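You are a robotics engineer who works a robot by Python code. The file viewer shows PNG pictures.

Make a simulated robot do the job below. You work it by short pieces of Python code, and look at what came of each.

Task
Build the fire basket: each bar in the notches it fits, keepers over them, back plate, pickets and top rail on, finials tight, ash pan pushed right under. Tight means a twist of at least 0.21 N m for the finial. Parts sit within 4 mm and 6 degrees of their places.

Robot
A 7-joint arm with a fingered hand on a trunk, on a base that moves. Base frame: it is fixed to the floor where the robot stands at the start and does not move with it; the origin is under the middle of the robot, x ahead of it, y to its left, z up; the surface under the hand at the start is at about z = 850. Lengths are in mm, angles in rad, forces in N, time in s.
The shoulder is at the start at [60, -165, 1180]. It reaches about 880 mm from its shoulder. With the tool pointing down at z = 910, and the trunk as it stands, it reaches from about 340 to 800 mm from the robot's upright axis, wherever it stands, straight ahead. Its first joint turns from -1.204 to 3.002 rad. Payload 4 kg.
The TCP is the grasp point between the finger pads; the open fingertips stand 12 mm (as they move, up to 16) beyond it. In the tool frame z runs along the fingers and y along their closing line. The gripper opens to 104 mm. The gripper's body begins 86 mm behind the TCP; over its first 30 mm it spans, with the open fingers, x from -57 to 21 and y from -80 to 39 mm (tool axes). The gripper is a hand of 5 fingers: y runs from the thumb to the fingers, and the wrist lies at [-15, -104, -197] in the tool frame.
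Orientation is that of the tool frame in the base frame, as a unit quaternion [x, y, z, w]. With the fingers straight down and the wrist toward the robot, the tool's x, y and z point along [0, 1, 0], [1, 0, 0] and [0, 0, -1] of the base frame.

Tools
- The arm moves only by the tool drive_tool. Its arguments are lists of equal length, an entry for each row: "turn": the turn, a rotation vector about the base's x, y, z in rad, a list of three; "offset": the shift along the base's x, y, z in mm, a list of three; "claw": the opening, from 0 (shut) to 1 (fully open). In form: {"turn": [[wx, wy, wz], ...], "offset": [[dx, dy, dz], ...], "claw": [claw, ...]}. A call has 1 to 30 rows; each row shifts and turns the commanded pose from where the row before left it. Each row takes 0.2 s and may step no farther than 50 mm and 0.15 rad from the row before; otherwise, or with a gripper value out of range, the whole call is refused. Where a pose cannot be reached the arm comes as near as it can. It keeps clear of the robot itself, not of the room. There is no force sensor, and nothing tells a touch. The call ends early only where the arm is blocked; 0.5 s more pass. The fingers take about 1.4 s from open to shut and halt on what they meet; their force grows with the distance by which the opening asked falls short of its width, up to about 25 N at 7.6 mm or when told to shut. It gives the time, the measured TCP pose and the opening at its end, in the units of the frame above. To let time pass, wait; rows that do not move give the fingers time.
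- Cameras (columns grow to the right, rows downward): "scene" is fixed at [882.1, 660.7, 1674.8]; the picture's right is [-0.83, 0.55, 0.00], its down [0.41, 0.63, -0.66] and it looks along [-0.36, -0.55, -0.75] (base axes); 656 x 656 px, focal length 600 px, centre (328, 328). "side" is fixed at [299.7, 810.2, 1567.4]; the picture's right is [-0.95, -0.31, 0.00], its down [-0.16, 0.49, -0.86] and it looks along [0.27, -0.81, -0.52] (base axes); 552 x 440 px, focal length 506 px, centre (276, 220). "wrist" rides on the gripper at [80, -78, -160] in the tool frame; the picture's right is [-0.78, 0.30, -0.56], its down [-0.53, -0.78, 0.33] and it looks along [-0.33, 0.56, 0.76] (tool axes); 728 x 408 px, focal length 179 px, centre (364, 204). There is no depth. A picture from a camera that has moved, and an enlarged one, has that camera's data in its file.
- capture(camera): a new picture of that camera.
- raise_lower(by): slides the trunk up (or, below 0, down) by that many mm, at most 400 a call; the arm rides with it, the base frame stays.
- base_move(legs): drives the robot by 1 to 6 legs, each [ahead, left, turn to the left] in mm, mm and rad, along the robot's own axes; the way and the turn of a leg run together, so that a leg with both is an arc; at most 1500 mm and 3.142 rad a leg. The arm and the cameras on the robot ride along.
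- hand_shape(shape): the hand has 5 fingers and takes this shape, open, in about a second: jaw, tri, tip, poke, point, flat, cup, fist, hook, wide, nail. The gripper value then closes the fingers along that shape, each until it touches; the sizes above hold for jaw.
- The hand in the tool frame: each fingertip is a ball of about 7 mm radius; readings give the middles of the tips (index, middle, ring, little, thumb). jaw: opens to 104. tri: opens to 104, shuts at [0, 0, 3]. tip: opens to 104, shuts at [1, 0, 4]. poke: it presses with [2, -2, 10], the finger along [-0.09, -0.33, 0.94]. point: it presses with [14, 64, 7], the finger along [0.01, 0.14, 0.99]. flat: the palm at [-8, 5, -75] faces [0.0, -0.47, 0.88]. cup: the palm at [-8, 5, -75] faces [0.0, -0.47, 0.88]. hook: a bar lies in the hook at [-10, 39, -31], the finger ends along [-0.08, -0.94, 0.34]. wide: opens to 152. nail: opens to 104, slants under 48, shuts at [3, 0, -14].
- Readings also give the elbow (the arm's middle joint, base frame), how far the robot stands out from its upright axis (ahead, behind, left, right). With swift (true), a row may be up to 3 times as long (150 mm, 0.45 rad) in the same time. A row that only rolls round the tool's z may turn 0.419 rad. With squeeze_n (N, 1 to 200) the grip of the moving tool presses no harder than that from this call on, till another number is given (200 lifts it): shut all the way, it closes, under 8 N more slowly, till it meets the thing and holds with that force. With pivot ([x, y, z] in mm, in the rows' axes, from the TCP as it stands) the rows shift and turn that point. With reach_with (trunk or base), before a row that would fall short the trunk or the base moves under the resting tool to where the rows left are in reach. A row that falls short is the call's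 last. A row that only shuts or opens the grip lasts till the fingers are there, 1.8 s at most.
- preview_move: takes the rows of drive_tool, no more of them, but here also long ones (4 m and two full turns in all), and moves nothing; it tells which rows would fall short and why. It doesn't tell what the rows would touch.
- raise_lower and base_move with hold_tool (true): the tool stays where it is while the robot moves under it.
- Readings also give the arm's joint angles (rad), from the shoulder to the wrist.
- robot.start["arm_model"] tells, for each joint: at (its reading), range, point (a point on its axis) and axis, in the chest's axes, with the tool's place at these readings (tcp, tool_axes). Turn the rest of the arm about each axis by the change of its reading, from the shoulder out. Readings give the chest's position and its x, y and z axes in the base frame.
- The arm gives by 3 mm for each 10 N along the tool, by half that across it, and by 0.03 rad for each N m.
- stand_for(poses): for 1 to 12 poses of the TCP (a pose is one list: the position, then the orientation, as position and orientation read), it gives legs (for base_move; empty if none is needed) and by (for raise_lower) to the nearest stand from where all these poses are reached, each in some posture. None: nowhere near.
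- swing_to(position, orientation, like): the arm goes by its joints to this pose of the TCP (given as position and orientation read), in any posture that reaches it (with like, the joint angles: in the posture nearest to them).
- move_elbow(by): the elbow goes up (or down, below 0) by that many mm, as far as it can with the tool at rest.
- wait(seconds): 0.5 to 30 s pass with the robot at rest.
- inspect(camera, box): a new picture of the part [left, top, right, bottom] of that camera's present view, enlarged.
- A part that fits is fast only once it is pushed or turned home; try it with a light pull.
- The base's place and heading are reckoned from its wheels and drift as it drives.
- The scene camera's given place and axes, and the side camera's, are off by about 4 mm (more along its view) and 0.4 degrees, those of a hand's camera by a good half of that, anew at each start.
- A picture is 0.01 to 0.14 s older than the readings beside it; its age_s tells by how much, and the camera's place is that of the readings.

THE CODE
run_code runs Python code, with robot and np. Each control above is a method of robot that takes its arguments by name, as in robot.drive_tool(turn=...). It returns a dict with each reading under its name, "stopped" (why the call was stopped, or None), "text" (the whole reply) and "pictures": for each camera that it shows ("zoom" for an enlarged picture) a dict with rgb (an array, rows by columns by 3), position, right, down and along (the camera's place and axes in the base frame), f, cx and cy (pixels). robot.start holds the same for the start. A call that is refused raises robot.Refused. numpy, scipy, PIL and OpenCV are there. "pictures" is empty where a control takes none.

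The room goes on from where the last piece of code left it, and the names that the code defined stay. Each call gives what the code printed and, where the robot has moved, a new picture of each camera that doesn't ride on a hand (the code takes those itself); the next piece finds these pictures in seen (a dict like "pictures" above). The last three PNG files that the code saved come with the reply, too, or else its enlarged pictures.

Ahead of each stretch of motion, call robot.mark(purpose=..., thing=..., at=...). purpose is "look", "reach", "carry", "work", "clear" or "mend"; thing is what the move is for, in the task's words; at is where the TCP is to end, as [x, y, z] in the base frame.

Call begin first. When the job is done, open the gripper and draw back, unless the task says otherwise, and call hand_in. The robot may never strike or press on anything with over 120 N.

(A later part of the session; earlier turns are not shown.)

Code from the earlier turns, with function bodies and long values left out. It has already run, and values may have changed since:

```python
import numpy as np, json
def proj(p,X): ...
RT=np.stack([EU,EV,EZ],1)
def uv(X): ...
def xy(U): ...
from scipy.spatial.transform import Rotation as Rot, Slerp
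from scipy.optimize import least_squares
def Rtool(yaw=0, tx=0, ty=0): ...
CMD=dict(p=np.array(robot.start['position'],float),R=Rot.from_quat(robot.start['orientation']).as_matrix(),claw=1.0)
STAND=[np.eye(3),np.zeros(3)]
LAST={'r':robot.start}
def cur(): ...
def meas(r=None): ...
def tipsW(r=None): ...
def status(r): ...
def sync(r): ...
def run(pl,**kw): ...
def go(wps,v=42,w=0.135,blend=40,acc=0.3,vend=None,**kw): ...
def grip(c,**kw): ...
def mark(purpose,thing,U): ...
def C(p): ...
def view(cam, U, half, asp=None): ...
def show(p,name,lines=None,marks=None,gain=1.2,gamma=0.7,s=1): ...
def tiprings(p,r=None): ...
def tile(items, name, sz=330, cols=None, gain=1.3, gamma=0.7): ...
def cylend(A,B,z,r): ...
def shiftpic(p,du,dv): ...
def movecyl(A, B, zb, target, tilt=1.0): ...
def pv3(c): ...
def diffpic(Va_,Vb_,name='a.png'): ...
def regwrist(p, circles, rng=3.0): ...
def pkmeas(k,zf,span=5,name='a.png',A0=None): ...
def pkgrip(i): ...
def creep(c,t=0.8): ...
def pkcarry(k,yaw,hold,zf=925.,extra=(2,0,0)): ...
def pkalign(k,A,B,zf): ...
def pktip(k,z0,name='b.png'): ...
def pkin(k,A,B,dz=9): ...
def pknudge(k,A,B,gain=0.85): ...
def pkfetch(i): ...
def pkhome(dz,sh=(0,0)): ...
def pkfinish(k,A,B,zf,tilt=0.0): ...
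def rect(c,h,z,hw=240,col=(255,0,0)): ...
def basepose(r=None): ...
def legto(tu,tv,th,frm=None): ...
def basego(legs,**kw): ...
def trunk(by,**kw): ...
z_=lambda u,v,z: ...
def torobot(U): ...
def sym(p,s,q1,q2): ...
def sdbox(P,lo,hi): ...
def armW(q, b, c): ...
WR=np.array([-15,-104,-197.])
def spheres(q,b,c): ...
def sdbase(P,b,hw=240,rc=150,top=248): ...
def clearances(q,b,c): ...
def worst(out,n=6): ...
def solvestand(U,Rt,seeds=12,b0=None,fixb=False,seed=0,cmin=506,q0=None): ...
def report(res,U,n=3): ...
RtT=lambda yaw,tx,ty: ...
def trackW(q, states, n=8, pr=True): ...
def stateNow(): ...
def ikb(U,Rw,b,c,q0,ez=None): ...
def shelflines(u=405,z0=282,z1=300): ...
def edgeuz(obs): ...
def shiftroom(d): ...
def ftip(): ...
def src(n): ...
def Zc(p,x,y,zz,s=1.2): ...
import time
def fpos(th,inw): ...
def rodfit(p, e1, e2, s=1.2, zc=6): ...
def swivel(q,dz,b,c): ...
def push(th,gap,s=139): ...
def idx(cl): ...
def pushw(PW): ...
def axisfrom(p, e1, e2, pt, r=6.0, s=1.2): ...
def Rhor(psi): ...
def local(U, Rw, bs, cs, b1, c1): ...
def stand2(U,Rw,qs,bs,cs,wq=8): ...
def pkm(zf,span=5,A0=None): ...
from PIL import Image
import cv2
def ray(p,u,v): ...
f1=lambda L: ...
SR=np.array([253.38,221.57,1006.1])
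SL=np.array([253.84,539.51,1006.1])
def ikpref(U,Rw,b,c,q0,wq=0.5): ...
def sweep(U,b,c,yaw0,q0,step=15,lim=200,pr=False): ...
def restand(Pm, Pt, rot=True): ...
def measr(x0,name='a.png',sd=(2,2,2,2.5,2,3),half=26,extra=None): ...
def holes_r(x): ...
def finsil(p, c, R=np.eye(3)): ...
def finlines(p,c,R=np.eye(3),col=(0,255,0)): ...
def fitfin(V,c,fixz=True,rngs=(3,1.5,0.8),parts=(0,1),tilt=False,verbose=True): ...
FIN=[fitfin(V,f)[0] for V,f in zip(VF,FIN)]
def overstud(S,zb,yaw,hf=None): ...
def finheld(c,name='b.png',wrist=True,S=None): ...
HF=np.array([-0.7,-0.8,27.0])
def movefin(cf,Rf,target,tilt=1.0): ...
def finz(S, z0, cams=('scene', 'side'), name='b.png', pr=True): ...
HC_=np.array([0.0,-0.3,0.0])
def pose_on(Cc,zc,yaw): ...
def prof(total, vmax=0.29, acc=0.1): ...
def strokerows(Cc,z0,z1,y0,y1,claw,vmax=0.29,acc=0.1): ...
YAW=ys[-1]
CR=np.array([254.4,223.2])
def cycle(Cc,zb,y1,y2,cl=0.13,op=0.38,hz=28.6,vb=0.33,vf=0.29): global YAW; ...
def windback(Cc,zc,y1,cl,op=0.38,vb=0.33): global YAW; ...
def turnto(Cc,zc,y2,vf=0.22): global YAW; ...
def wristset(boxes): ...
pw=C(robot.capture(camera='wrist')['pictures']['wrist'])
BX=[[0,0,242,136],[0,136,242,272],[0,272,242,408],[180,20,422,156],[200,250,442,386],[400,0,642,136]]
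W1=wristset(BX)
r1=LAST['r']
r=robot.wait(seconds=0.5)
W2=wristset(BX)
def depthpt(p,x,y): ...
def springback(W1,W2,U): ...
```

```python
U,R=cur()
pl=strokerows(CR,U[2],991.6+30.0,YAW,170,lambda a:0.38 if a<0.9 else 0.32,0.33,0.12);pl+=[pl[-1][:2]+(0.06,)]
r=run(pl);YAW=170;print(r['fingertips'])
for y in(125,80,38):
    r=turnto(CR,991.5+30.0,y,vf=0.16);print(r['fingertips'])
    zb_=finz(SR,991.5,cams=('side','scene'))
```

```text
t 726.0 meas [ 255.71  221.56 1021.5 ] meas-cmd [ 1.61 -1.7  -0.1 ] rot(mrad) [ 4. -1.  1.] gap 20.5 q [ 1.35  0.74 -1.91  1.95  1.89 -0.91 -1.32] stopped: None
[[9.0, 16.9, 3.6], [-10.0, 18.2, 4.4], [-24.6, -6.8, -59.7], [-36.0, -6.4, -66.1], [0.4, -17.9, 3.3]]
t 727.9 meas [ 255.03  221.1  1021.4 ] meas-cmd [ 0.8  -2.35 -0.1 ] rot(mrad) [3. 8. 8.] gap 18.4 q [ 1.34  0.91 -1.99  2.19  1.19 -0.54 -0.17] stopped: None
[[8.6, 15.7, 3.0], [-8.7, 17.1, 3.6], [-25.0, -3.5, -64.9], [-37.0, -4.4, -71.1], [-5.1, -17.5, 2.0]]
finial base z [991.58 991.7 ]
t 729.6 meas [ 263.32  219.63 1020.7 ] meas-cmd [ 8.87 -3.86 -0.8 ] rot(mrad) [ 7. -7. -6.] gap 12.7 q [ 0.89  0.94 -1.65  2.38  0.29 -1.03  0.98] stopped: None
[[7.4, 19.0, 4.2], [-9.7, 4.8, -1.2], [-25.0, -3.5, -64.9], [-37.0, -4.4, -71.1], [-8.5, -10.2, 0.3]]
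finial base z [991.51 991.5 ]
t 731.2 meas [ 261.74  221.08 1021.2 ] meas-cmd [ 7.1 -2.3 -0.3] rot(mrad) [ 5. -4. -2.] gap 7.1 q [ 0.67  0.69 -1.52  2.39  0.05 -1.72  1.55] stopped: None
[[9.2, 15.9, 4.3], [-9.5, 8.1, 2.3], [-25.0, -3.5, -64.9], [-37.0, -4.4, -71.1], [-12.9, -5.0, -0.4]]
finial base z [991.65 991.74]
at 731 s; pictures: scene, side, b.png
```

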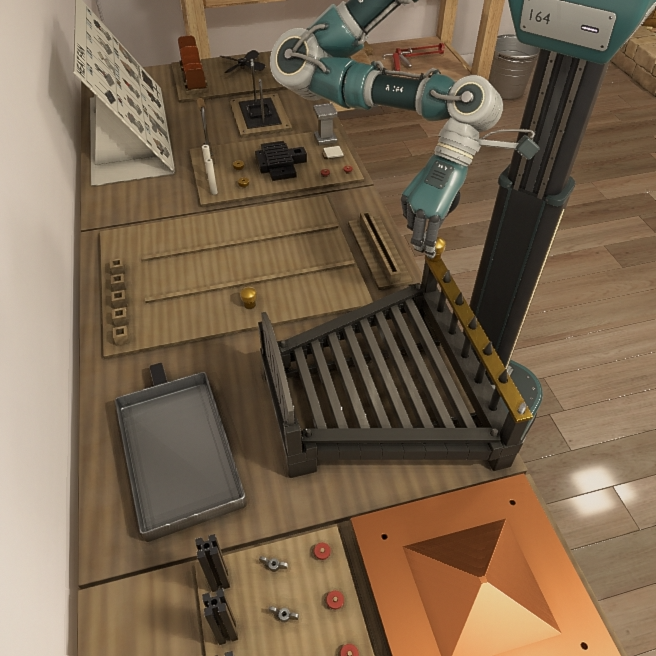

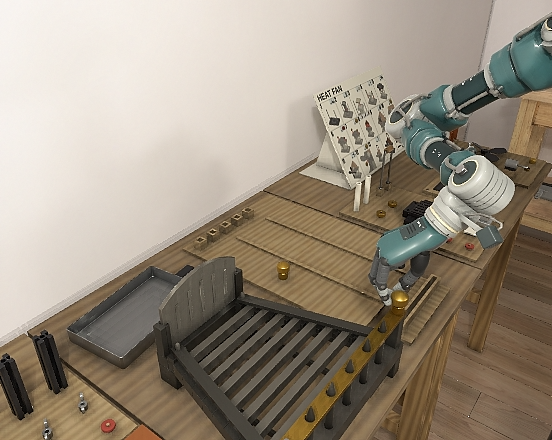

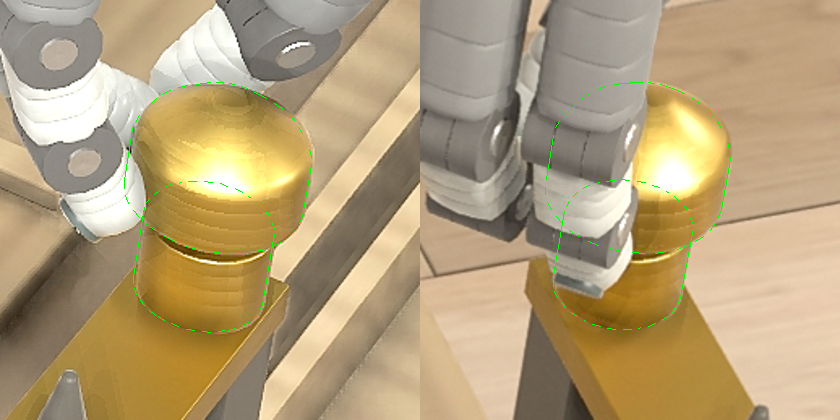

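```python
W1=wristset(BX);r1=LAST['r'];Ub=meas()[0];Rb_=RT.T@meas()[1]
print('finial in hand',Rb_.T@(np.r_[253.7,222.05,Ub[2]]-Ub),tipsW()[[0,1,4]]-[253.7,222.05,0])
mark('clear','finial',cur()[0]+[0,0,40])
r=grip(0.46);r=robot.wait(seconds=0.5);LAST['r']=r;status(r);print(r['fingertips'])
W2=wristset(BX)
y=springback(W1,W2,meas()[0])
F=-y[:2]/0.15;Mz=-y[5]/30;rr=(Ub[:2]-np.array([253.7,222.05]))/1000;print('force on hand',F,'moment at TCP',Mz,'twist about stud',Mz+rr[0]*F[1]-rr[1]*F[0])
x=measr(np.array([253.6,380.54,987.6,-0.08,0,0]),sd=(1.2,1.2,1.0,0.7,1.0,2))
```

```text
finial in hand [ 5.7  -5.75 -0.02] [[  14.95   16.08 1017.01]
 [  20.27   -3.48 1018.93]
 [  12.01  -14.22 1021.55]]
t 732.4 meas [ 254.28  220.82 1021.7 ] meas-cmd [-0.36 -2.56  0.2 ] rot(mrad) [2. 1. 3.] gap 48.4 q [ 0.67  0.68 -1.52  2.39  0.06 -1.72  1.55] stopped: None
t 732.9 meas [ 254.57  220.61 1021.6 ] meas-cmd [-0.07 -2.77  0.1 ] rot(mrad) [2. 1. 5.] gap 48.4 q [ 0.67  0.68 -1.52  2.39  0.06 -1.72  1.55] stopped: None
[[9.2, 30.7, 4.5], [-9.2, 30.6, 4.0], [-24.4, -7.4, -55.6], [-36.0, -8.3, -60.5], [-0.1, -31.6, 3.5]]
hand moved [-6.96  1.56  0.18] turned mrad [-5.2  7.2  6.7] n 62 med 1.64
force on hand [ 46.39 -10.4 ] moment at TCP -0.22224274129800942 twist about stud -0.26086679898356435
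fit [253.73 381.3  987.64  -0.17   0.02   0.64] score 100.8 of 114 others [(100.8, 0.0), (100.8, 0.0), (100.8, 0.0), (100.8, 0.0)]
icp [253.8  381.28 987.8   -0.19   0.02   0.44]  n 114 med 0.31 out 1
at 733 s; pictures: scene, side, a.png
```

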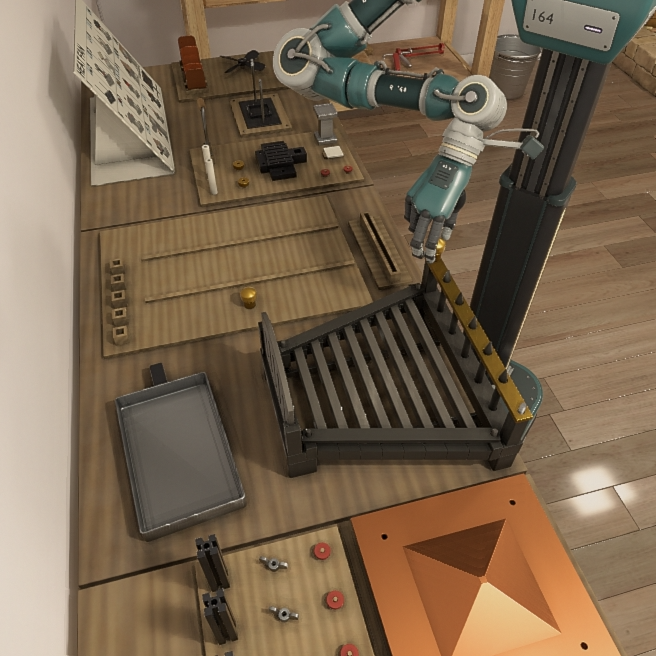

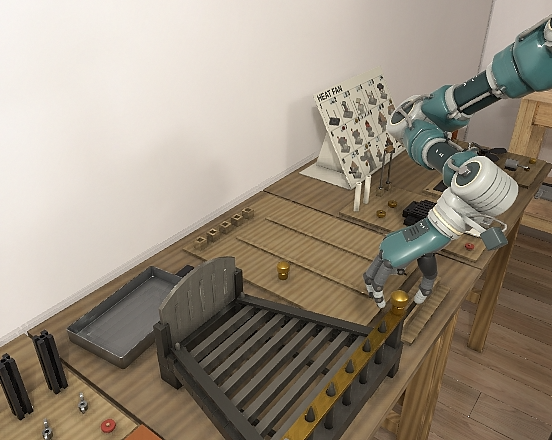

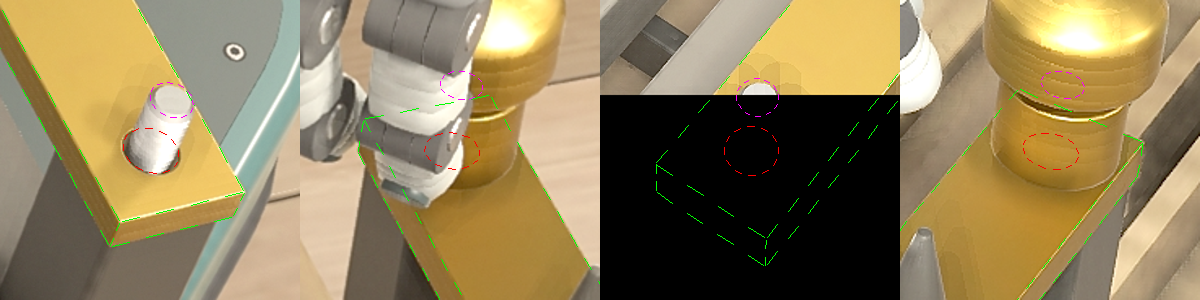

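```python
def jointpart(ra,rb):
    b=basepose();Pa,Ra_,_=armW(np.array(ra['joint angles']),b,1410);Pb,Rb2,_=armW(np.array(rb['joint angles']),b,1410)
    return Pb-Pa,Rot.from_matrix(Rb2@Ra_.T).as_rotvec()*1e3
print((np.array(LAST['r']['joint angles'])-np.array(r1['joint angles']))*1e3,jointpart(r1,LAST['r']))
print(r1['chest axes'],LAST['r']['chest axes'],r1['chest position'],LAST['r']['chest position'],r1['robot x, y, heading'],LAST['r']['robot x, y, heading'])
print(r1['orientation'],LAST['r']['orientation'])
```

```text
[-2. -6.  0.  0. 11.  2. -2.] (array([-4.73,  0.31, -1.08]), array([-4.7 , 12.79,  7.9 ]))
[[0.9425, 0.3342, -0.0034], [-0.3342, 0.9425, 0.0052], [0.0049, -0.0037, 1.0]] [[0.9424, 0.3344, -0.0015], [-0.3344, 0.9424, 0.0022], [0.0022, -0.0015, 1.0]] [-9.7, 26.8, 1409.0] [-13.4, 29.8, 1409.5] [-15.0, 32.9, 0.341] [-15.0, 32.9, 0.341]
[0.588, 0.809, 0.003, 0.001] [0.585, 0.811, 0.001, -0.001]
at 733 s; pictures: none, as the robot has not moved
```

```python
s0=stateNow();U0,Rw0,b0,c0=s0;q0=np.array(LAST['r']['joint angles'])
qn=np.array([0.9,0.6,-1.5,1.9,0.2,-1.4,1.0])
for b in [(30,215,52),(20,240,45),(40,200,60),(10,260,40)]:
    b=np.array(b,float);c=1410
    o=clearances(qn,b,c)[0];print(b,'legs',round(o['base-legR']),round(o['base-legL']),'shoulder',armW(qn,b,c)[2][1].round(0))
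    lo,hi,res=sweep(SL+[0,0,17],b,c,110,qn,step=10,lim=200);print('   SL',lo,hi,[ (y,res[y][5].round(2),res[y][3].round(2)) for y in sorted(res)[::4]])
    for nm,U,Rw,qq in(('finial',[563,121.6,886],RtT(0,0,0),qn),('pan pick',[651,386,864],RtT(186,25,0),[0.9,0.6,-1.5,1.2,1.7,-1.2,-1.5]),('pan pick lean',[651,386,864],RtT(186,25,-20),[0.9,0.6,-1.5,1.2,1.7,-1.2,-1.5]),('pan front',[90,452,866],RtT(90,25,-20),qn),('pan in',[215,452,864],RtT(90,25,-20),qn)):
        q,e=ikpref(np.array(U,float),Rw,b,c,np.array(qq));print('  ',nm,q.round(2),'%.1f'%e,armW(q,b,c)[2][3].round(0),(np.array(U)+Rw@WR).round(0))
```

```text
[ 30. 215.  52.] legs 137 110 shoulder [ 195.  159. 1410.]
   SL 0 300 [(0, np.float64(-1.78), np.float64(1.91)), (40, np.float64(-1.76), np.float64(2.13)), (80, np.float64(-1.27), np.float64(2.19)), (120, np.float64(-0.77), np.float64(2.06)), (160, np.float64(-0.9), np.float64(1.82)), (200, np.float64(-1.33), np.float64(1.58)), (240, np.float64(-1.66), np.float64(1.44)), (280, np.float64(-1.71), np.float64(1.47))]
   finial [ 0.51  1.5  -1.74  1.87 -0.1  -0.87  2.48] 0.0 [ 473.  -34. 1371.] [ 459.  107. 1083.]
   pan pick [ 0.94  0.78 -1.49  0.86  1.64 -1.14 -2.33] 0.0 [ 500.  186. 1260.] [ 660.  402. 1086.]
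   pan pick lean [ 0.75  0.9  -1.24  0.96  1.78 -1.02 -2.72] 0.0 [ 494.  128. 1251.] [ 670.  334. 1080.]
   pan front [ 0.58  0.1  -1.8   1.73  0.21 -1.65  0.95] 0.0 [ 320.  293. 1123.] [  37.  438. 1082.]
   pan in [ 0.7   0.39 -1.75  1.84  0.28 -1.47  0.84] 0.0 [ 409.  251. 1162.] [ 162.  438. 1080.]
[ 20. 240.  45.] legs 175 97 shoulder [ 177.  165. 1410.]
   SL 0 300 [(0, np.float64(-1.77), np.float64(1.93)), (40, np.float64(-1.76), np.float64(2.14)), (80, np.float64(-1.25), np.float64(2.19)), (120, np.float64(-0.78), np.float64(2.05)), (160, np.float64(-0.94), np.float64(1.81)), (200, np.float64(-1.36), np.float64(1.57)), (240, np.float64(-1.68), np.float64(1.44)), (280, np.float64(-1.71), np.float64(1.49))]
   finial [ 0.53  1.46 -1.65  1.83 -0.05 -0.81  2.31] 0.0 [ 434.  -53. 1360.] [ 459.  107. 1083.]
   pan pick [ 0.98  0.65 -1.51  0.76  1.62 -1.18 -2.41] 0.0 [ 478.  199. 1254.] [ 660.  402. 1086.]
   pan pick lean [ 0.8   0.77 -1.2   0.85  1.69 -1.1  -2.78] 0.0 [ 469.  140. 1237.] [ 670.  334. 1080.]
   pan front [ 0.56  0.1  -1.86  1.77  0.18 -1.65  0.9 ] 0.0 [ 313.  280. 1120.] [  37.  438. 1082.]
   pan in [ 0.71  0.37 -1.8   1.85  0.26 -1.45  0.78] 0.0 [ 398.  237. 1161.] [ 162.  438. 1080.]
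[ 40. 200.  60.] legs 104 114 shoulder [ 211.  168. 1410.]
   SL 0 310 [(0, np.float64(-1.81), np.float64(1.93)), (40, np.float64(-1.76), np.float64(2.15)), (80, np.float64(-1.3), np.float64(2.22)), (120, np.float64(-0.76), np.float64(2.11)), (160, np.float64(-0.83), np.float64(1.87)), (200, np.float64(-1.27), np.float64(1.63)), (240, np.float64(-1.61), np.float64(1.49)), (280, np.float64(-1.71), np.float64(1.51))]
   finial [ 0.49  1.55 -1.85  1.91 -0.16 -0.92  2.7 ] 0.0 [ 509.    5. 1383.] [ 459.  107. 1083.]
   pan pick [ 0.86  0.94 -1.46  0.98  1.68 -1.09 -2.26] 0.0 [ 522.  180. 1272.] [ 660.  402. 1086.]
   pan pick lean [ 0.66  1.06 -1.25  1.06  1.89 -0.91 -2.68] 0.0 [ 519.  126. 1271.] [ 670.  334. 1080.]
   pan front [ 0.58  0.14 -1.74  1.73  0.23 -1.67  1.01] 0.0 [ 329.  313. 1125.] [  37.  438. 1082.]
   pan in [ 0.68  0.45 -1.71  1.85  0.29 -1.49  0.91] 0.0 [ 423.  273. 1165.] [ 162.  438. 1080.]
[ 10. 260.  40.] legs 204 89 shoulder [ 160.  171. 1410.]
   SL -10 300 [(-10, np.float64(-1.81), np.float64(1.9)), (30, np.float64(-1.75), np.float64(2.12)), (70, np.float64(-1.36), np.float64(2.21)), (110, np.float64(-0.85), np.float64(2.1)), (150, np.float64(-0.88), np.float64(1.87)), (190, np.float64(-1.3), np.float64(1.62)), (230, np.float64(-1.63), np.float64(1.46)), (270, np.float64(-1.71), np.float64(1.48))]
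   finial [ 0.53  1.42 -1.59  1.78 -0.01 -0.75  2.17] 0.0 [ 401.  -61. 1350.] [ 459.  107. 1083.]
   pan pick [ 1.01  0.54 -1.52  0.64  1.62 -1.2  -2.5 ] 0.0 [ 457.  216. 1250.] [ 660.  402. 1086.]
   pan pick lean [ 0.84  0.67 -1.19  0.75  1.66 -1.15 -2.86] 0.0 [ 449.  158. 1231.] [ 670.  334. 1080.]
   pan front [ 0.56  0.11 -1.9   1.81  0.15 -1.64  0.86] 0.0 [ 307.  270. 1119.] [  37.  438. 1082.]
   pan in [ 0.71  0.37 -1.83  1.87  0.25 -1.43  0.73] 0.0 [ 387.  225. 1162.] [ 162.  438. 1080.]
at 733 s; pictures: none, as the robot has not moved
```

```python
U0,R0_=cur();Rg=Rtool(38,0,0)
Gf=FIN[0]+[0,0,24.3+3.9]-RtT(38,0,0)@np.array([0,-0.6,0])+[-0.3,1.3,0]
W_=[(U0+[0,0,34],None,None,14),(np.array([400,175,1040.]),Rg,0.46,70),(Gf+[-4,2,62],Rg,0.46,34),(Gf+[0,0,13],Rg,0.46)]
out=trackW(q0,[s0]+[(w[0],RtT(38,0,0),b0,c0) for w in W_],n=4)
mark('reach','finial',Gf)
r=go(W_)
r=robot.wait(seconds=0.5);LAST['r']=r;status(r);tw=tipsW();print(r['fingertips'],r['elbow']);print(tw[[0,1,4]])
zw=view('wrist',FIN[0]+[0,0,30],45)
cw,_=fitfin([zw],FIN[0],parts=(1,))
show(zw,'b.png',s=1.2,lines=finlines(zw,cw)+tiprings(zw))
finz(SR,991.6,name='a.png')
```

```text
[ 255.  223. 1055.] q [ 0.71  0.67 -1.46  2.45  0.14 -1.8   1.54] err 0.0 jm 0.06 |q6| 1.73 elbow [ 393.  -88. 1201.] {'hand-frame': 37, 'base-legR': 53, 'wrist-frame': 145, 'fore-frame': 159}
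[ 400.  175. 1040.] q [ 0.77  1.11 -1.35  2.3   0.34 -1.25  1.37] err 0.0 jm 0.07 |q6| 1.25 elbow [ 407. -206. 1293.] {'hand-frame': 53, 'base-legR': 53, 'cam-frame': 143, 'wrist-frame': 162}
[559. 125. 948.] q [ 0.77  1.16 -1.39  1.73  0.49 -0.66  1.11] err 0.0 jm 0.33 |q6| 0.66 elbow [ 404. -218. 1302.] {'hand-frame': 30, 'base-legR': 53, 'cam-frame': 73, 'hand-slab': 86}
[563. 123. 899.] q [ 0.7   1.08 -1.39  1.59  0.4  -0.57  1.16] err 0.0 jm 0.82 |q6| 0.57 elbow [ 401. -203. 1276.] {'hand-slab': 37, 'hand-frame': 41, 'cam-frame': 43, 'base-legR': 53}
t 736.5 meas [561.93 122.35 898.4 ] meas-cmd [-1.39 -0.87 -1.  ] rot(mrad) [2. 1. 5.] gap 48.4 q [ 0.71  1.09 -1.41  1.61  0.39 -0.58  1.18] stopped: None
t 737.0 meas [561.97 122.26 898.4 ] meas-cmd [-1.35 -0.97 -1.  ] rot(mrad) [1. 2. 5.] gap 48.4 q [ 0.71  1.09 -1.41  1.61  0.39 -0.58  1.18] stopped: None
[[9.2, 30.7, 4.5], [-9.2, 30.6, 4.0], [-24.4, -7.4, -55.6], [-36.0, -8.3, -60.5], [-0.1, -31.6, 3.5]] [303.7, -336.8, 1279.3]
[[580.34 148.51 893.88]
 [591.67 134.01 894.35]
 [537.23 102.59 894.94]]
finial [564.6  120.69 858.2   -0.    -0.  ] n 58 med 0.48
finial base z [991.86 991.71]
at 737 s; pictures: scene, side, b.png, a.png
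```

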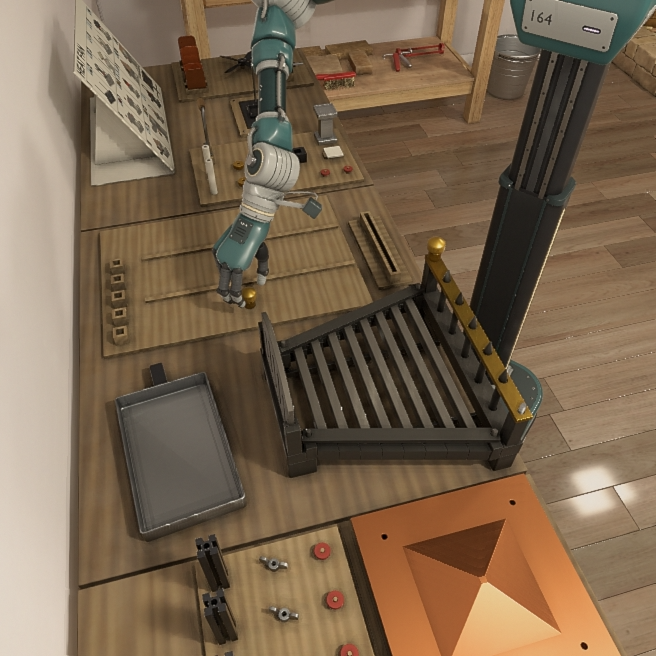

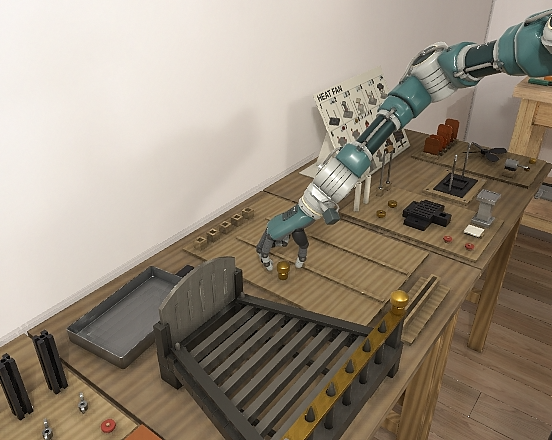

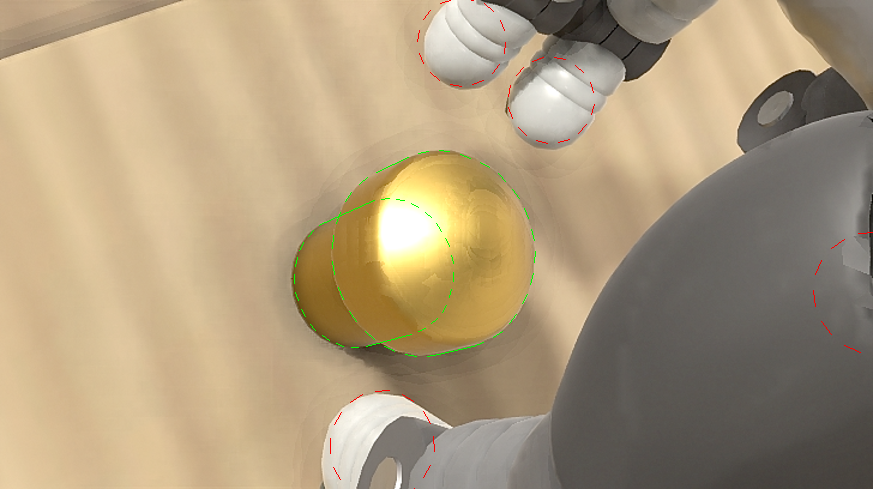

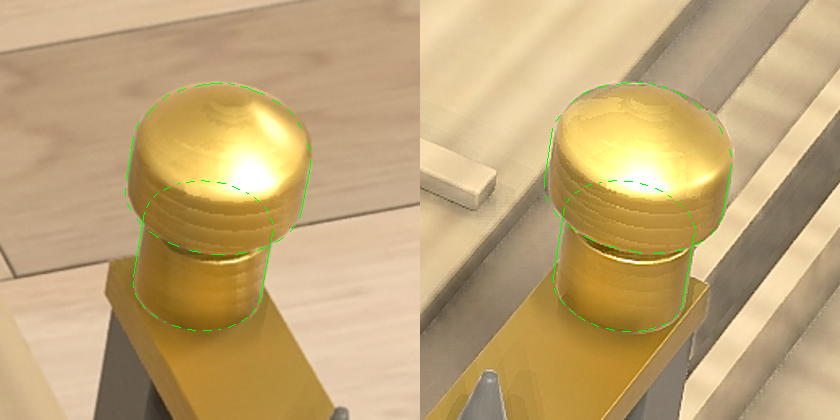

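```python
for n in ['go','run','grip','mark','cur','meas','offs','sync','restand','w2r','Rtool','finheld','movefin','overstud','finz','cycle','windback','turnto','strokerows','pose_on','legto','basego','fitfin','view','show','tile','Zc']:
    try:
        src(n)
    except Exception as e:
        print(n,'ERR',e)
print(CMD, STAND)
status(LAST['r'])
```

```text
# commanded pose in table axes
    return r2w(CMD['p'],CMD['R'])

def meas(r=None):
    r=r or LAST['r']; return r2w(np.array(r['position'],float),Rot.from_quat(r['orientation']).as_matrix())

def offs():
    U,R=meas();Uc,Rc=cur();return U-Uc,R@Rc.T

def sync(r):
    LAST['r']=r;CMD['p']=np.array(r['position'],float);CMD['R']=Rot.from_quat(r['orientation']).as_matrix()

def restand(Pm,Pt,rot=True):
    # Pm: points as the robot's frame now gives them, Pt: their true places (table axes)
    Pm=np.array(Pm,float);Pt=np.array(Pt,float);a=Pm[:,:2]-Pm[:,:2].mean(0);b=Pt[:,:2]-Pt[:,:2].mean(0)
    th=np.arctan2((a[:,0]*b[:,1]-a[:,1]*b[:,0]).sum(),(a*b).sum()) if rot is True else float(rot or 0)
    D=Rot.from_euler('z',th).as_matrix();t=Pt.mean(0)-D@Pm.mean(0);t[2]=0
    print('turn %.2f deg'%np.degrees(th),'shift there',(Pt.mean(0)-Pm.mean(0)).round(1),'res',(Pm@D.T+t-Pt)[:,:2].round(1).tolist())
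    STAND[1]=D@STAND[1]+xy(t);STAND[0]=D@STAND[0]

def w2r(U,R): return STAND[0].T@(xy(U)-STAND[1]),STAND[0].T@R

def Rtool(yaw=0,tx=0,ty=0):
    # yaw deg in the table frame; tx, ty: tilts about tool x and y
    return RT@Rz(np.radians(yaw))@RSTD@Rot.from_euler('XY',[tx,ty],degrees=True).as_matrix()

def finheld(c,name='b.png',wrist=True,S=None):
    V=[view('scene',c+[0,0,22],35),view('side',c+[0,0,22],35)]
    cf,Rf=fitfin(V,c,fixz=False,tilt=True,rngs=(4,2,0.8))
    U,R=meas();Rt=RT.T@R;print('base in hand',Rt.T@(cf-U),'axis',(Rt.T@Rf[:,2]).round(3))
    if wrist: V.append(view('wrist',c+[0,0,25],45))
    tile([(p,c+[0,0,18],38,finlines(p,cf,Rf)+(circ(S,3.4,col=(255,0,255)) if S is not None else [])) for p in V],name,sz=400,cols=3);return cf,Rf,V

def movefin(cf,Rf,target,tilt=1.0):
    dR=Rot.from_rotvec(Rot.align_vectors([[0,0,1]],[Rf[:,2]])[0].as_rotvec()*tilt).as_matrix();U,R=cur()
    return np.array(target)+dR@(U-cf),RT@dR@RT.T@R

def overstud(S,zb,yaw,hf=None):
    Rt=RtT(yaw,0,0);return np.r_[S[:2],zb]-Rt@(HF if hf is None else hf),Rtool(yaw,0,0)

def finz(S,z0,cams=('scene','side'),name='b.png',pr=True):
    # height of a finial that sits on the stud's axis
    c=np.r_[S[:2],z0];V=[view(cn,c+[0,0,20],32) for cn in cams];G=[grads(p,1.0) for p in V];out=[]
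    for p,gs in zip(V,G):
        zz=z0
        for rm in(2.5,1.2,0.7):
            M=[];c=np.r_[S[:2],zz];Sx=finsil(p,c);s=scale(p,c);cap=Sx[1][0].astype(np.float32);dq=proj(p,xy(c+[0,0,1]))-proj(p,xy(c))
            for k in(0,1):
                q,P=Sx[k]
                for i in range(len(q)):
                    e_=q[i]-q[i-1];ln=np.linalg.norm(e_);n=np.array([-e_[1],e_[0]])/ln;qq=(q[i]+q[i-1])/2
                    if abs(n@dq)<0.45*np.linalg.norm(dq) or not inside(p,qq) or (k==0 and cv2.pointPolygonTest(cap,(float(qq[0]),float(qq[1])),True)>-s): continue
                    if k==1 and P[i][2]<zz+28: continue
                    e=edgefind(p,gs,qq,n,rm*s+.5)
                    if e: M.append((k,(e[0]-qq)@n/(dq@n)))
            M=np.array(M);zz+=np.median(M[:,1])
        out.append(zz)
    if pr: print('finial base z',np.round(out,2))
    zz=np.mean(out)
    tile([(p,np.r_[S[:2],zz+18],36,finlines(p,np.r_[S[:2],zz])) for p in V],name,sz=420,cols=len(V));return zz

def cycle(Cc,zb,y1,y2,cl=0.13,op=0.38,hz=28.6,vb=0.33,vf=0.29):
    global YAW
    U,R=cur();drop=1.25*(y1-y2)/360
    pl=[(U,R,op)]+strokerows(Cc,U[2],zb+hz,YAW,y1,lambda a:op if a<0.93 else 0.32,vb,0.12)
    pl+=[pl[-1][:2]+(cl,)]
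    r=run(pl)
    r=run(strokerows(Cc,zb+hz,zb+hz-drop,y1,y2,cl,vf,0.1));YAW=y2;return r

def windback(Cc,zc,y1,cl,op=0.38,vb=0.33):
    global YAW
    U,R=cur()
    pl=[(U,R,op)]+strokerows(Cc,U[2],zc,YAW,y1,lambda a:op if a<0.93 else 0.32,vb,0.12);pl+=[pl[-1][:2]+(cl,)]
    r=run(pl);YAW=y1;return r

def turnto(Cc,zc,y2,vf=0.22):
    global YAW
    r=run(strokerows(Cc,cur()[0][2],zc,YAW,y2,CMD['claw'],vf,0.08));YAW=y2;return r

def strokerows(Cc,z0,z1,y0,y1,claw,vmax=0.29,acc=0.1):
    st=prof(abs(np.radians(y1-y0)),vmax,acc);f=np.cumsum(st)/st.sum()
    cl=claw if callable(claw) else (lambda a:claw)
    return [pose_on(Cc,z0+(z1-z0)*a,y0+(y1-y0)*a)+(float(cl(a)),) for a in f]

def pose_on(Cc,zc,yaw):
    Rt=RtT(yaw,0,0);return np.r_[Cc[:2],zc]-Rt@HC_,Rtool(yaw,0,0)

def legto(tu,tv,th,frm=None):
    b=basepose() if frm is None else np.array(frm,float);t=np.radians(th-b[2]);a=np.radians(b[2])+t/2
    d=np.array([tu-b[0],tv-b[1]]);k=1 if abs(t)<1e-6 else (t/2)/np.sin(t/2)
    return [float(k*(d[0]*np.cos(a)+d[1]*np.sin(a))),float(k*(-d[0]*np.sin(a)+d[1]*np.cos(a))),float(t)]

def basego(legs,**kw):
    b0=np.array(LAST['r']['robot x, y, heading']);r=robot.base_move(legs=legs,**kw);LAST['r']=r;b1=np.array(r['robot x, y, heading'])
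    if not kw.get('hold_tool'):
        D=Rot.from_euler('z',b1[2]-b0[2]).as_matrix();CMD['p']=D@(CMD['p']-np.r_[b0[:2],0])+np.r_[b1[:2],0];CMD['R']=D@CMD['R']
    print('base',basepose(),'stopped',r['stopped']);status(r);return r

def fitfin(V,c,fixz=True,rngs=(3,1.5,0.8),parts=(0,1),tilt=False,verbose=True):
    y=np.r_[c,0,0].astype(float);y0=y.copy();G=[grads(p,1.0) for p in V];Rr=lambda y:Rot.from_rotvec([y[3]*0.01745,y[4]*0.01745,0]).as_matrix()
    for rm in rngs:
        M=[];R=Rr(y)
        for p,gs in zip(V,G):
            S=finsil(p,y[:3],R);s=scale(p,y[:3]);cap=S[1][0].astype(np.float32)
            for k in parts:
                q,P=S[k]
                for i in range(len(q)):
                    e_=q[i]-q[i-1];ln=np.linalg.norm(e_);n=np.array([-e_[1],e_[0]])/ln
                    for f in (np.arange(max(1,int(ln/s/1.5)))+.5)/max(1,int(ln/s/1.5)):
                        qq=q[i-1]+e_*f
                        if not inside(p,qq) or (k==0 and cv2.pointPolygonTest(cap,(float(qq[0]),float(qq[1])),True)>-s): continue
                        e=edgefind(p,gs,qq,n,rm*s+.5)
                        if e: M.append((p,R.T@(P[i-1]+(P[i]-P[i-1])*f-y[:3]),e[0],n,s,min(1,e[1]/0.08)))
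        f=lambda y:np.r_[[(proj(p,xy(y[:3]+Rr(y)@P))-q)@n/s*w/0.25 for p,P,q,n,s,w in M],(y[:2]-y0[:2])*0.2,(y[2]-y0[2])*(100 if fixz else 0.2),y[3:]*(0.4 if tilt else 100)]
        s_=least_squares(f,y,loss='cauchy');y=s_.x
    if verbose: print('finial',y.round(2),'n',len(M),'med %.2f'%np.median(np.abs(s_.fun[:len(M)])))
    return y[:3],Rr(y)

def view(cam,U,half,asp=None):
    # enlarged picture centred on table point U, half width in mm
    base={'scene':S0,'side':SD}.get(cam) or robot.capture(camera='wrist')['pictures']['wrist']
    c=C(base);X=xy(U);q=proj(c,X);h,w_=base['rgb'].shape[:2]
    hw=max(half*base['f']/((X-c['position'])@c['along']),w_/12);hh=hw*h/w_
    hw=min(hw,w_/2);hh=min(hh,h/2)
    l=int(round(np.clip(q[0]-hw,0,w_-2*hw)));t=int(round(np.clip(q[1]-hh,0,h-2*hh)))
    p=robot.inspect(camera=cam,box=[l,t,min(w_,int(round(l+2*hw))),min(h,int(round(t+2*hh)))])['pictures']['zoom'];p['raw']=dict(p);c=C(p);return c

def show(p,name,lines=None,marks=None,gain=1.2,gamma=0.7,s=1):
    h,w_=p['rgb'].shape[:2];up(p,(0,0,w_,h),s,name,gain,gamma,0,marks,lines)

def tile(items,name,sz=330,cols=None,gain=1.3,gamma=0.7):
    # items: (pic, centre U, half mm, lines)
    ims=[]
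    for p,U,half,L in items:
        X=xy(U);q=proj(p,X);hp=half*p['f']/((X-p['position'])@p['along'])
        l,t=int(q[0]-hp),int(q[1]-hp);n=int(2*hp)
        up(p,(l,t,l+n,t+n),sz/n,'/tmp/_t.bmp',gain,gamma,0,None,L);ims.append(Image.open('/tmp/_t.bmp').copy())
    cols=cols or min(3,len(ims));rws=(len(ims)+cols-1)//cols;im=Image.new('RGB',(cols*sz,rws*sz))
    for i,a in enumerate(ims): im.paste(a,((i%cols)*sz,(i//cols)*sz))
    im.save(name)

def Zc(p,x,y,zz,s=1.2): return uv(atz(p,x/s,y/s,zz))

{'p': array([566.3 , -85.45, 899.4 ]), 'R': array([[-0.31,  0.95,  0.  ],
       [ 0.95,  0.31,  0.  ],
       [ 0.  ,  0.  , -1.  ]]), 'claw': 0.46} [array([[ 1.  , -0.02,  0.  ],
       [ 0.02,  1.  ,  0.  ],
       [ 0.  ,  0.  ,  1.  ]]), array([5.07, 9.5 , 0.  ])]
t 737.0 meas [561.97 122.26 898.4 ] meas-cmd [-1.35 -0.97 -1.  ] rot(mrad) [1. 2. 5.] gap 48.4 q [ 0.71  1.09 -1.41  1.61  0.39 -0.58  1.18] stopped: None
at 737 s; pictures: none, as the robot has not moved
```

```python
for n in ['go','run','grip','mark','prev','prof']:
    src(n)
print(HF,HC_,FIN,SL,SR,YAW)
p=view('wrist',np.array([564.6,120.7,880]),50);ps=view('scene',np.array([563.15,121.56,880]),60);pd=view('side',np.array([563.15,121.56,880]),60)
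tile([(q,np.array([564.,121,885]),50,None) for q in (p,ps,pd)],'a.png',sz=400)
```

```text
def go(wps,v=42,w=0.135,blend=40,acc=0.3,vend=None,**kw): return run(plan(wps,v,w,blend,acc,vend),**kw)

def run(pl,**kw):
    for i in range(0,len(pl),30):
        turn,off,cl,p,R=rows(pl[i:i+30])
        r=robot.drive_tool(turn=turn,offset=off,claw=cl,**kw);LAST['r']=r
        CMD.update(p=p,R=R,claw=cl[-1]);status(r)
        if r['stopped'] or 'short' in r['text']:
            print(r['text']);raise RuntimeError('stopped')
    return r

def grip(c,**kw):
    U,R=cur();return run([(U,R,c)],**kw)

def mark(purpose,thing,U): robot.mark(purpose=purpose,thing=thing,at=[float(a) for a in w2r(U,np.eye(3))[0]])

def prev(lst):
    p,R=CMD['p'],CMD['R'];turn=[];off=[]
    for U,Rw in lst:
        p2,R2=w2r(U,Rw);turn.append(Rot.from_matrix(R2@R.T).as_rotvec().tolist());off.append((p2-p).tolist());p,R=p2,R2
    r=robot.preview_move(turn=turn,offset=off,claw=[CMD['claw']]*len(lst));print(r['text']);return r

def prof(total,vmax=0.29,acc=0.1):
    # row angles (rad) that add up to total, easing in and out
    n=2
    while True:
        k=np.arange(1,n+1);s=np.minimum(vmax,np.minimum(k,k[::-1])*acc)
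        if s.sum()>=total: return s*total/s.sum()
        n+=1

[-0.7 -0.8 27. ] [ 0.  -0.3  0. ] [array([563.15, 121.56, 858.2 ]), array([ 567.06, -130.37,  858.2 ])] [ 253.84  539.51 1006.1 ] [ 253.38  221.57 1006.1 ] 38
at 737 s; pictures: a.png
```

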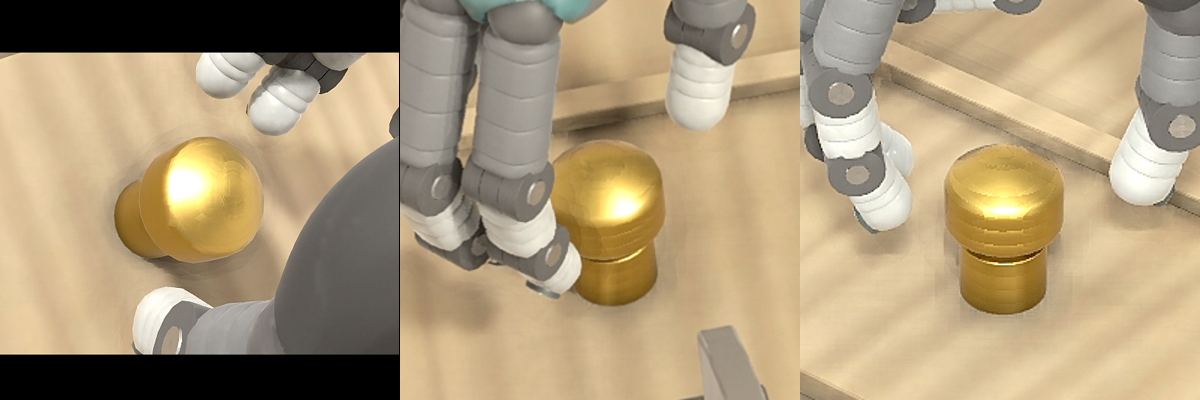

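```python
U,R=cur();Ug=U+[2.9,-1.3,-12.3]
mark('reach','second finial',Ug)
go([(Ug,R,0.42)],v=14)
grip(0.13)
r=robot.wait(seconds=0.6);LAST['r']=r;status(r);print(tipsW())
cf,Rf,V=finheld(np.array([563.15,121.56,858.2]))
```

```text
t 738.1 meas [565.56 120.26 886.8 ] meas-cmd [-0.66 -1.66 -0.3 ] rot(mrad) [2. 1. 5.] gap 44.3 q [ 0.7   1.07 -1.4   1.57  0.38 -0.56  1.18] stopped: None
t 739.4 meas [565.25 120.26 886.8 ] meas-cmd [-0.98 -1.67 -0.3 ] rot(mrad) [2. 1. 5.] gap 20.4 q [ 0.7   1.07 -1.4   1.57  0.38 -0.56  1.18] stopped: None
t 740.0 meas [565.34 120.29 886.9 ] meas-cmd [-0.88 -1.64 -0.2 ] rot(mrad) [2. 1. 5.] gap 20.3 q [ 0.7   1.07 -1.4   1.57  0.38 -0.56  1.18] stopped: None
[[574.86 137.76 883.43]
 [584.34 122.7  883.48]
 [575.48  96.6  951.43]
 [581.91  87.   956.  ]
 [550.58 108.   883.39]]
finial [564.   121.54 857.71  -0.16   0.64] n 163 med 0.87
base in hand [ 1.73 -0.29 29.2 ] axis [-0.    0.01 -1.  ]
at 740 s; pictures: scene, side, b.png
```

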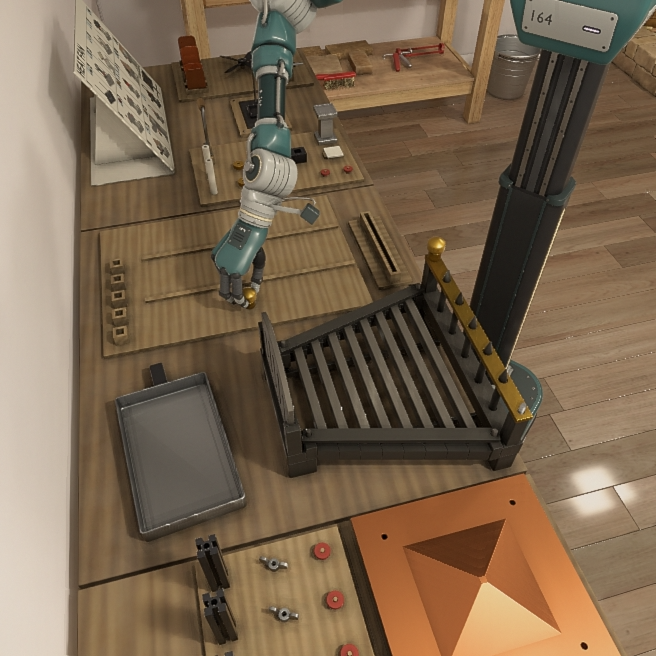

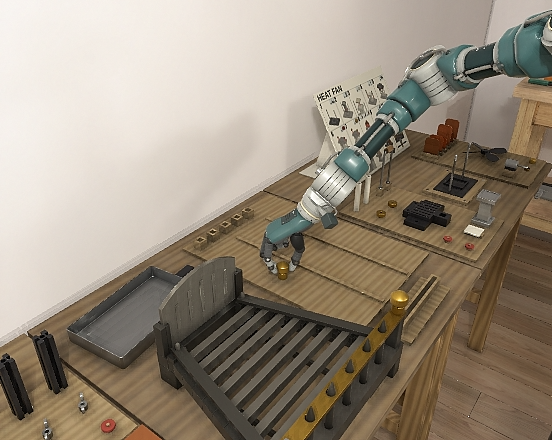

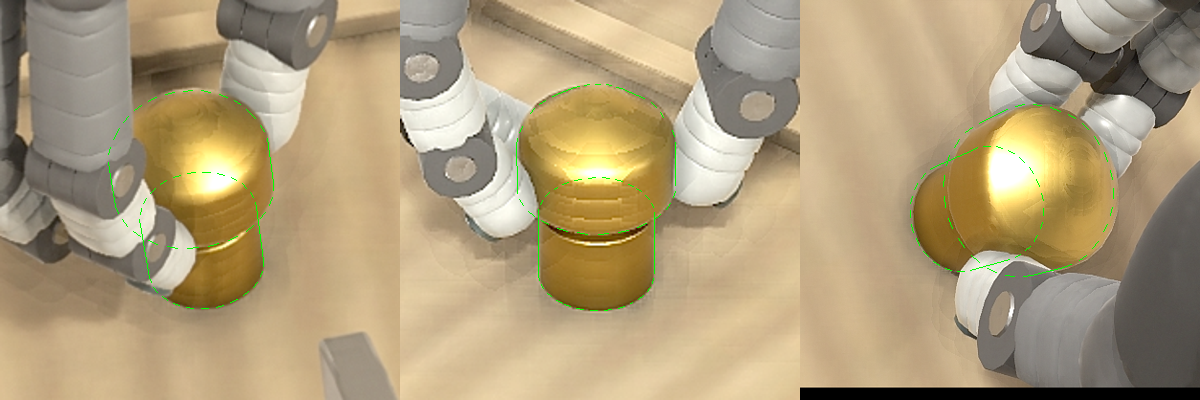

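```python
r=LAST['r'];print(r.keys())
q0=np.array([r[k] for k in r if 'joint' in k][0]);print(q0)
s0=stateNow();b0=s0[2];bB=np.array([35,212,54.])
def ride(U,yaw,b0,b1):
    D=Rot.from_euler('z',b1[2]-b0[2],degrees=True).as_matrix();return D@(np.array(U,float)-[b0[0],b0[1],0])+[b1[0],b1[1],0],yaw+b1[2]-b0[2]
U1=np.array([420,140,1085.]);y1=100
U2,y2=ride(U1,y1,b0,bB);print(U2,y2)
st=[s0,(s0[0]+[0,0,60],RtT(42,0,0),b0,1410),(U1,RtT(y1,0,0),b0,1410),(U2,RtT(y2,0,0),bB,1410),((U2+SL)/2*[1,1,0]+[0,0,1085],RtT(185,0,0),bB,1410),(SL+[0,0,50],RtT(255,0,0),bB,1410),(SL+[0,0,20],RtT(255,0,0),bB,1410)]
st+=[(SL+[0,0,18],RtT(y,0,0),bB,1410) for y in (200,145,90,38)]
Q=trackW(q0,st)
print(legto(*bB))
```

```text
dict_keys(['stopped', 'text', 'clock', 'position', 'orientation', 'finger_gap', 'shape', 'fingertips', 'joint angles', 'elbow', 'trunk travel left (down, up)', 'robot x, y, heading', 'stands out', 'chest position', 'chest axes', 'pictures'])
[ 0.7   1.07 -1.4   1.57  0.38 -0.56  1.18]
[ 438.4   423.66 1085.  ] 114.54212849830445
[566. 122. 947.] q [ 0.82  1.17 -1.44  1.69  0.56 -0.58  1.01] err 0.0 jm 0.82 |q6| 0.55 elbow [ 406. -218. 1309.] {'hand-slab': 33, 'hand-frame': 43, 'cam-frame': 43, 'base-legR': 53}
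[ 420.  140. 1085.] q [ 1.14  1.38 -1.52  2.1   1.59 -0.69 -0.47] err 0.0 jm 0.41 |q6| 0.49 elbow [ 394. -261. 1376.] {'hand-frame': 38, 'base-legR': 53, 'cam-frame': 101, 'hand-slab': 102}
[ 438.  424. 1085.] q [ 1.14  1.38 -1.52  2.1   1.59 -0.69 -0.47] err 0.0 jm 0.40 |q6| 0.68 elbow [ 513.   29. 1376.] {'base-legR': 68, 'hand-frame': 92, 'base-legL': 109, 'body-slab': 150}
[ 346.  482. 1085.] q [ 1.22  0.86 -1.5   1.8   1.95 -1.32 -1.46] err 0.0 jm 0.45 |q6| 0.75 elbow [ 531.  199. 1330.] {'hand-frame': 92, 'base-legL': 109, 'base-legR': 127, 'body-slab': 150}
[ 254.  540. 1056.] q [ 1.29  0.25 -1.66  1.5   1.82 -1.79 -2.21] err 0.0 jm 0.22 |q6| 1.39 elbow [ 443.  384. 1315.] {'hand-frame': 63, 'base-legL': 109, 'base-legR': 127, 'body-slab': 150}
[ 254.  540. 1026.] q [ 1.24  0.23 -1.69  1.45  1.77 -1.76 -2.25] err 0.0 jm 0.22 |q6| 1.76 elbow [ 436.  384. 1301.] {'hand-frame': 33, 'base-legL': 109, 'base-legR': 127, 'cam-frame': 134}
[ 254.  540. 1024.] q [ 1.15  0.49 -1.56  1.6   1.85 -1.34 -1.55] err 0.0 jm 0.29 |q6| 1.34 elbow [ 484.  306. 1284.] {'hand-frame': 31, 'base-legL': 109, 'cam-frame': 126, 'wrist-frame': 126}
[ 254.  540. 1024.] q [ 1.06  0.74 -1.54  1.94  1.39 -0.82 -0.49] err 0.0 jm 0.58 |q6| 0.82 elbow [ 511.  222. 1281.] {'hand-frame': 31, 'base-legL': 109, 'wrist-frame': 123, 'cam-frame': 126}
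[ 254.  540. 1024.] q [ 0.71  0.7  -1.32  2.19  0.41 -1.19  0.82] err 0.0 jm 0.32 |q6| 0.80 elbow [ 475.  190. 1208.] {'hand-frame': 31, 'base-legL': 109, 'elbow-frame': 115, 'upper-frame': 123}
[ 254.  540. 1024.] q [ 0.54  0.38 -1.23  2.13 -0.01 -1.9   1.47] err 0.0 jm 0.11 |q6| 1.27 elbow [ 391.  237. 1137.] {'hand-frame': 31, 'elbow-frame': 43, 'upper-frame': 51, 'fore-frame': 53}
[168.48311009177206, 77.88657018268042, 0.2538080225435113]
at 740 s; pictures: none, as the robot has not moved
```

```python
U,R=cur()
mark('carry','second finial',U1)
go([(U+[0,0,70],Rtool(42,0,0),None,40),(U1,Rtool(y1,0,0),None)],v=38,w=0.13,acc=0.2)
time.sleep(0.5) if 'time' in globals() else None
U,R=meas();cf,Rf,V=finheld(U+RT.T@R@np.array([1.5,-0.3,28.5]))
```

```text
t 743.6 meas [ 419.5   139.13 1085.4 ] meas-cmd [-0.5  -0.87  0.4 ] rot(mrad) [ 4.  1. -1.] gap 20.5 q [ 1.15  1.39 -1.54  2.12  1.57 -0.68 -0.45] stopped: None
finial [ 417.14  137.32 1056.36   -0.79   -0.1 ] n 169 med 0.78
base in hand [ 2.62 -1.49 29.03] axis [-0.    0.02 -1.  ]
at 744 s; pictures: scene, side, b.png
```

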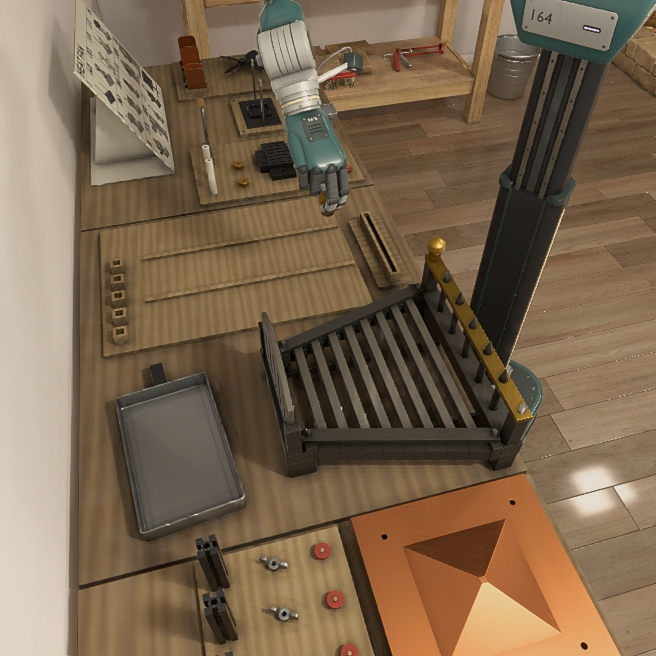

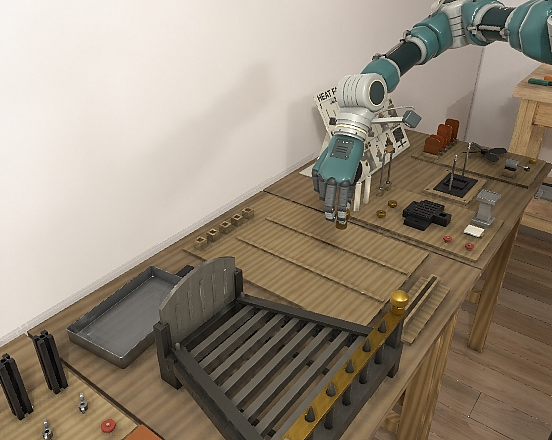

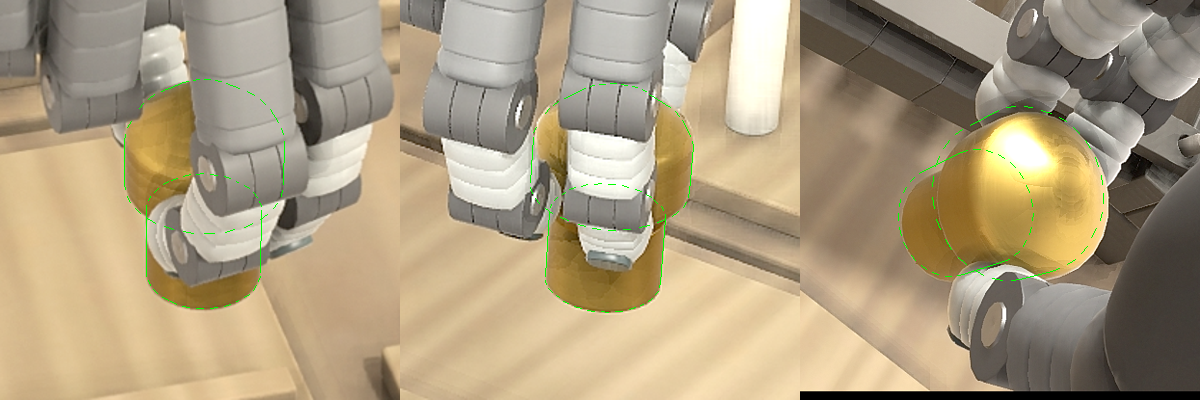

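```python
U,R=meas();Rt=RT.T@R
cw,Rw=fitfin([V[2]],cf,fixz=True,tilt=False,rngs=(4,2,0.8));print('wrist: base in hand',Rt.T@(cw-U))
mark('carry','second finial',SL+[0,0,50])
r=basego([legto(*bB)])
r=robot.wait(seconds=0.5);sync(r);status(r)
U,R=meas();Rt=RT.T@R;c0=U+Rt@np.array([1,-1,29.])
V=[view('scene',c0+[0,0,22],45),view('side',c0+[0,0,22],45),view('wrist',c0+[0,0,22],45)]
tile([(p,c0+[0,0,18],45,finlines(p,c0)) for p in V],'b.png',sz=400,cols=3)
pw=robot.capture(camera='wrist')['pictures']['wrist'];Image.fromarray(pw['rgb']).resize((1456,816)).save('a.png')
```

```text
finial [ 418.5   137.33 1056.36   -0.      0.  ] n 75 med 0.69
wrist: base in hand [ 1.29 -1.71 29.03]
base [ 30.78 212.69  54.35] stopped None
t 745.7 meas [ 436.34  422.84 1084.7 ] meas-cmd [ 3.49 -4.   -0.3 ] rot(mrad) [ 1.  3. -7.] gap 20.1 q [ 1.15  1.39 -1.54  2.12  1.57 -0.68 -0.45] stopped: None
t 746.2 meas [ 436.01  422.29 1085.  ] meas-cmd [0. 0. 0.] rot(mrad) [0. 0. 0.] gap 20.1 q [ 1.15  1.39 -1.54  2.12  1.57 -0.68 -0.45] stopped: None
at 746 s; pictures: scene, side, b.png, a.png
```

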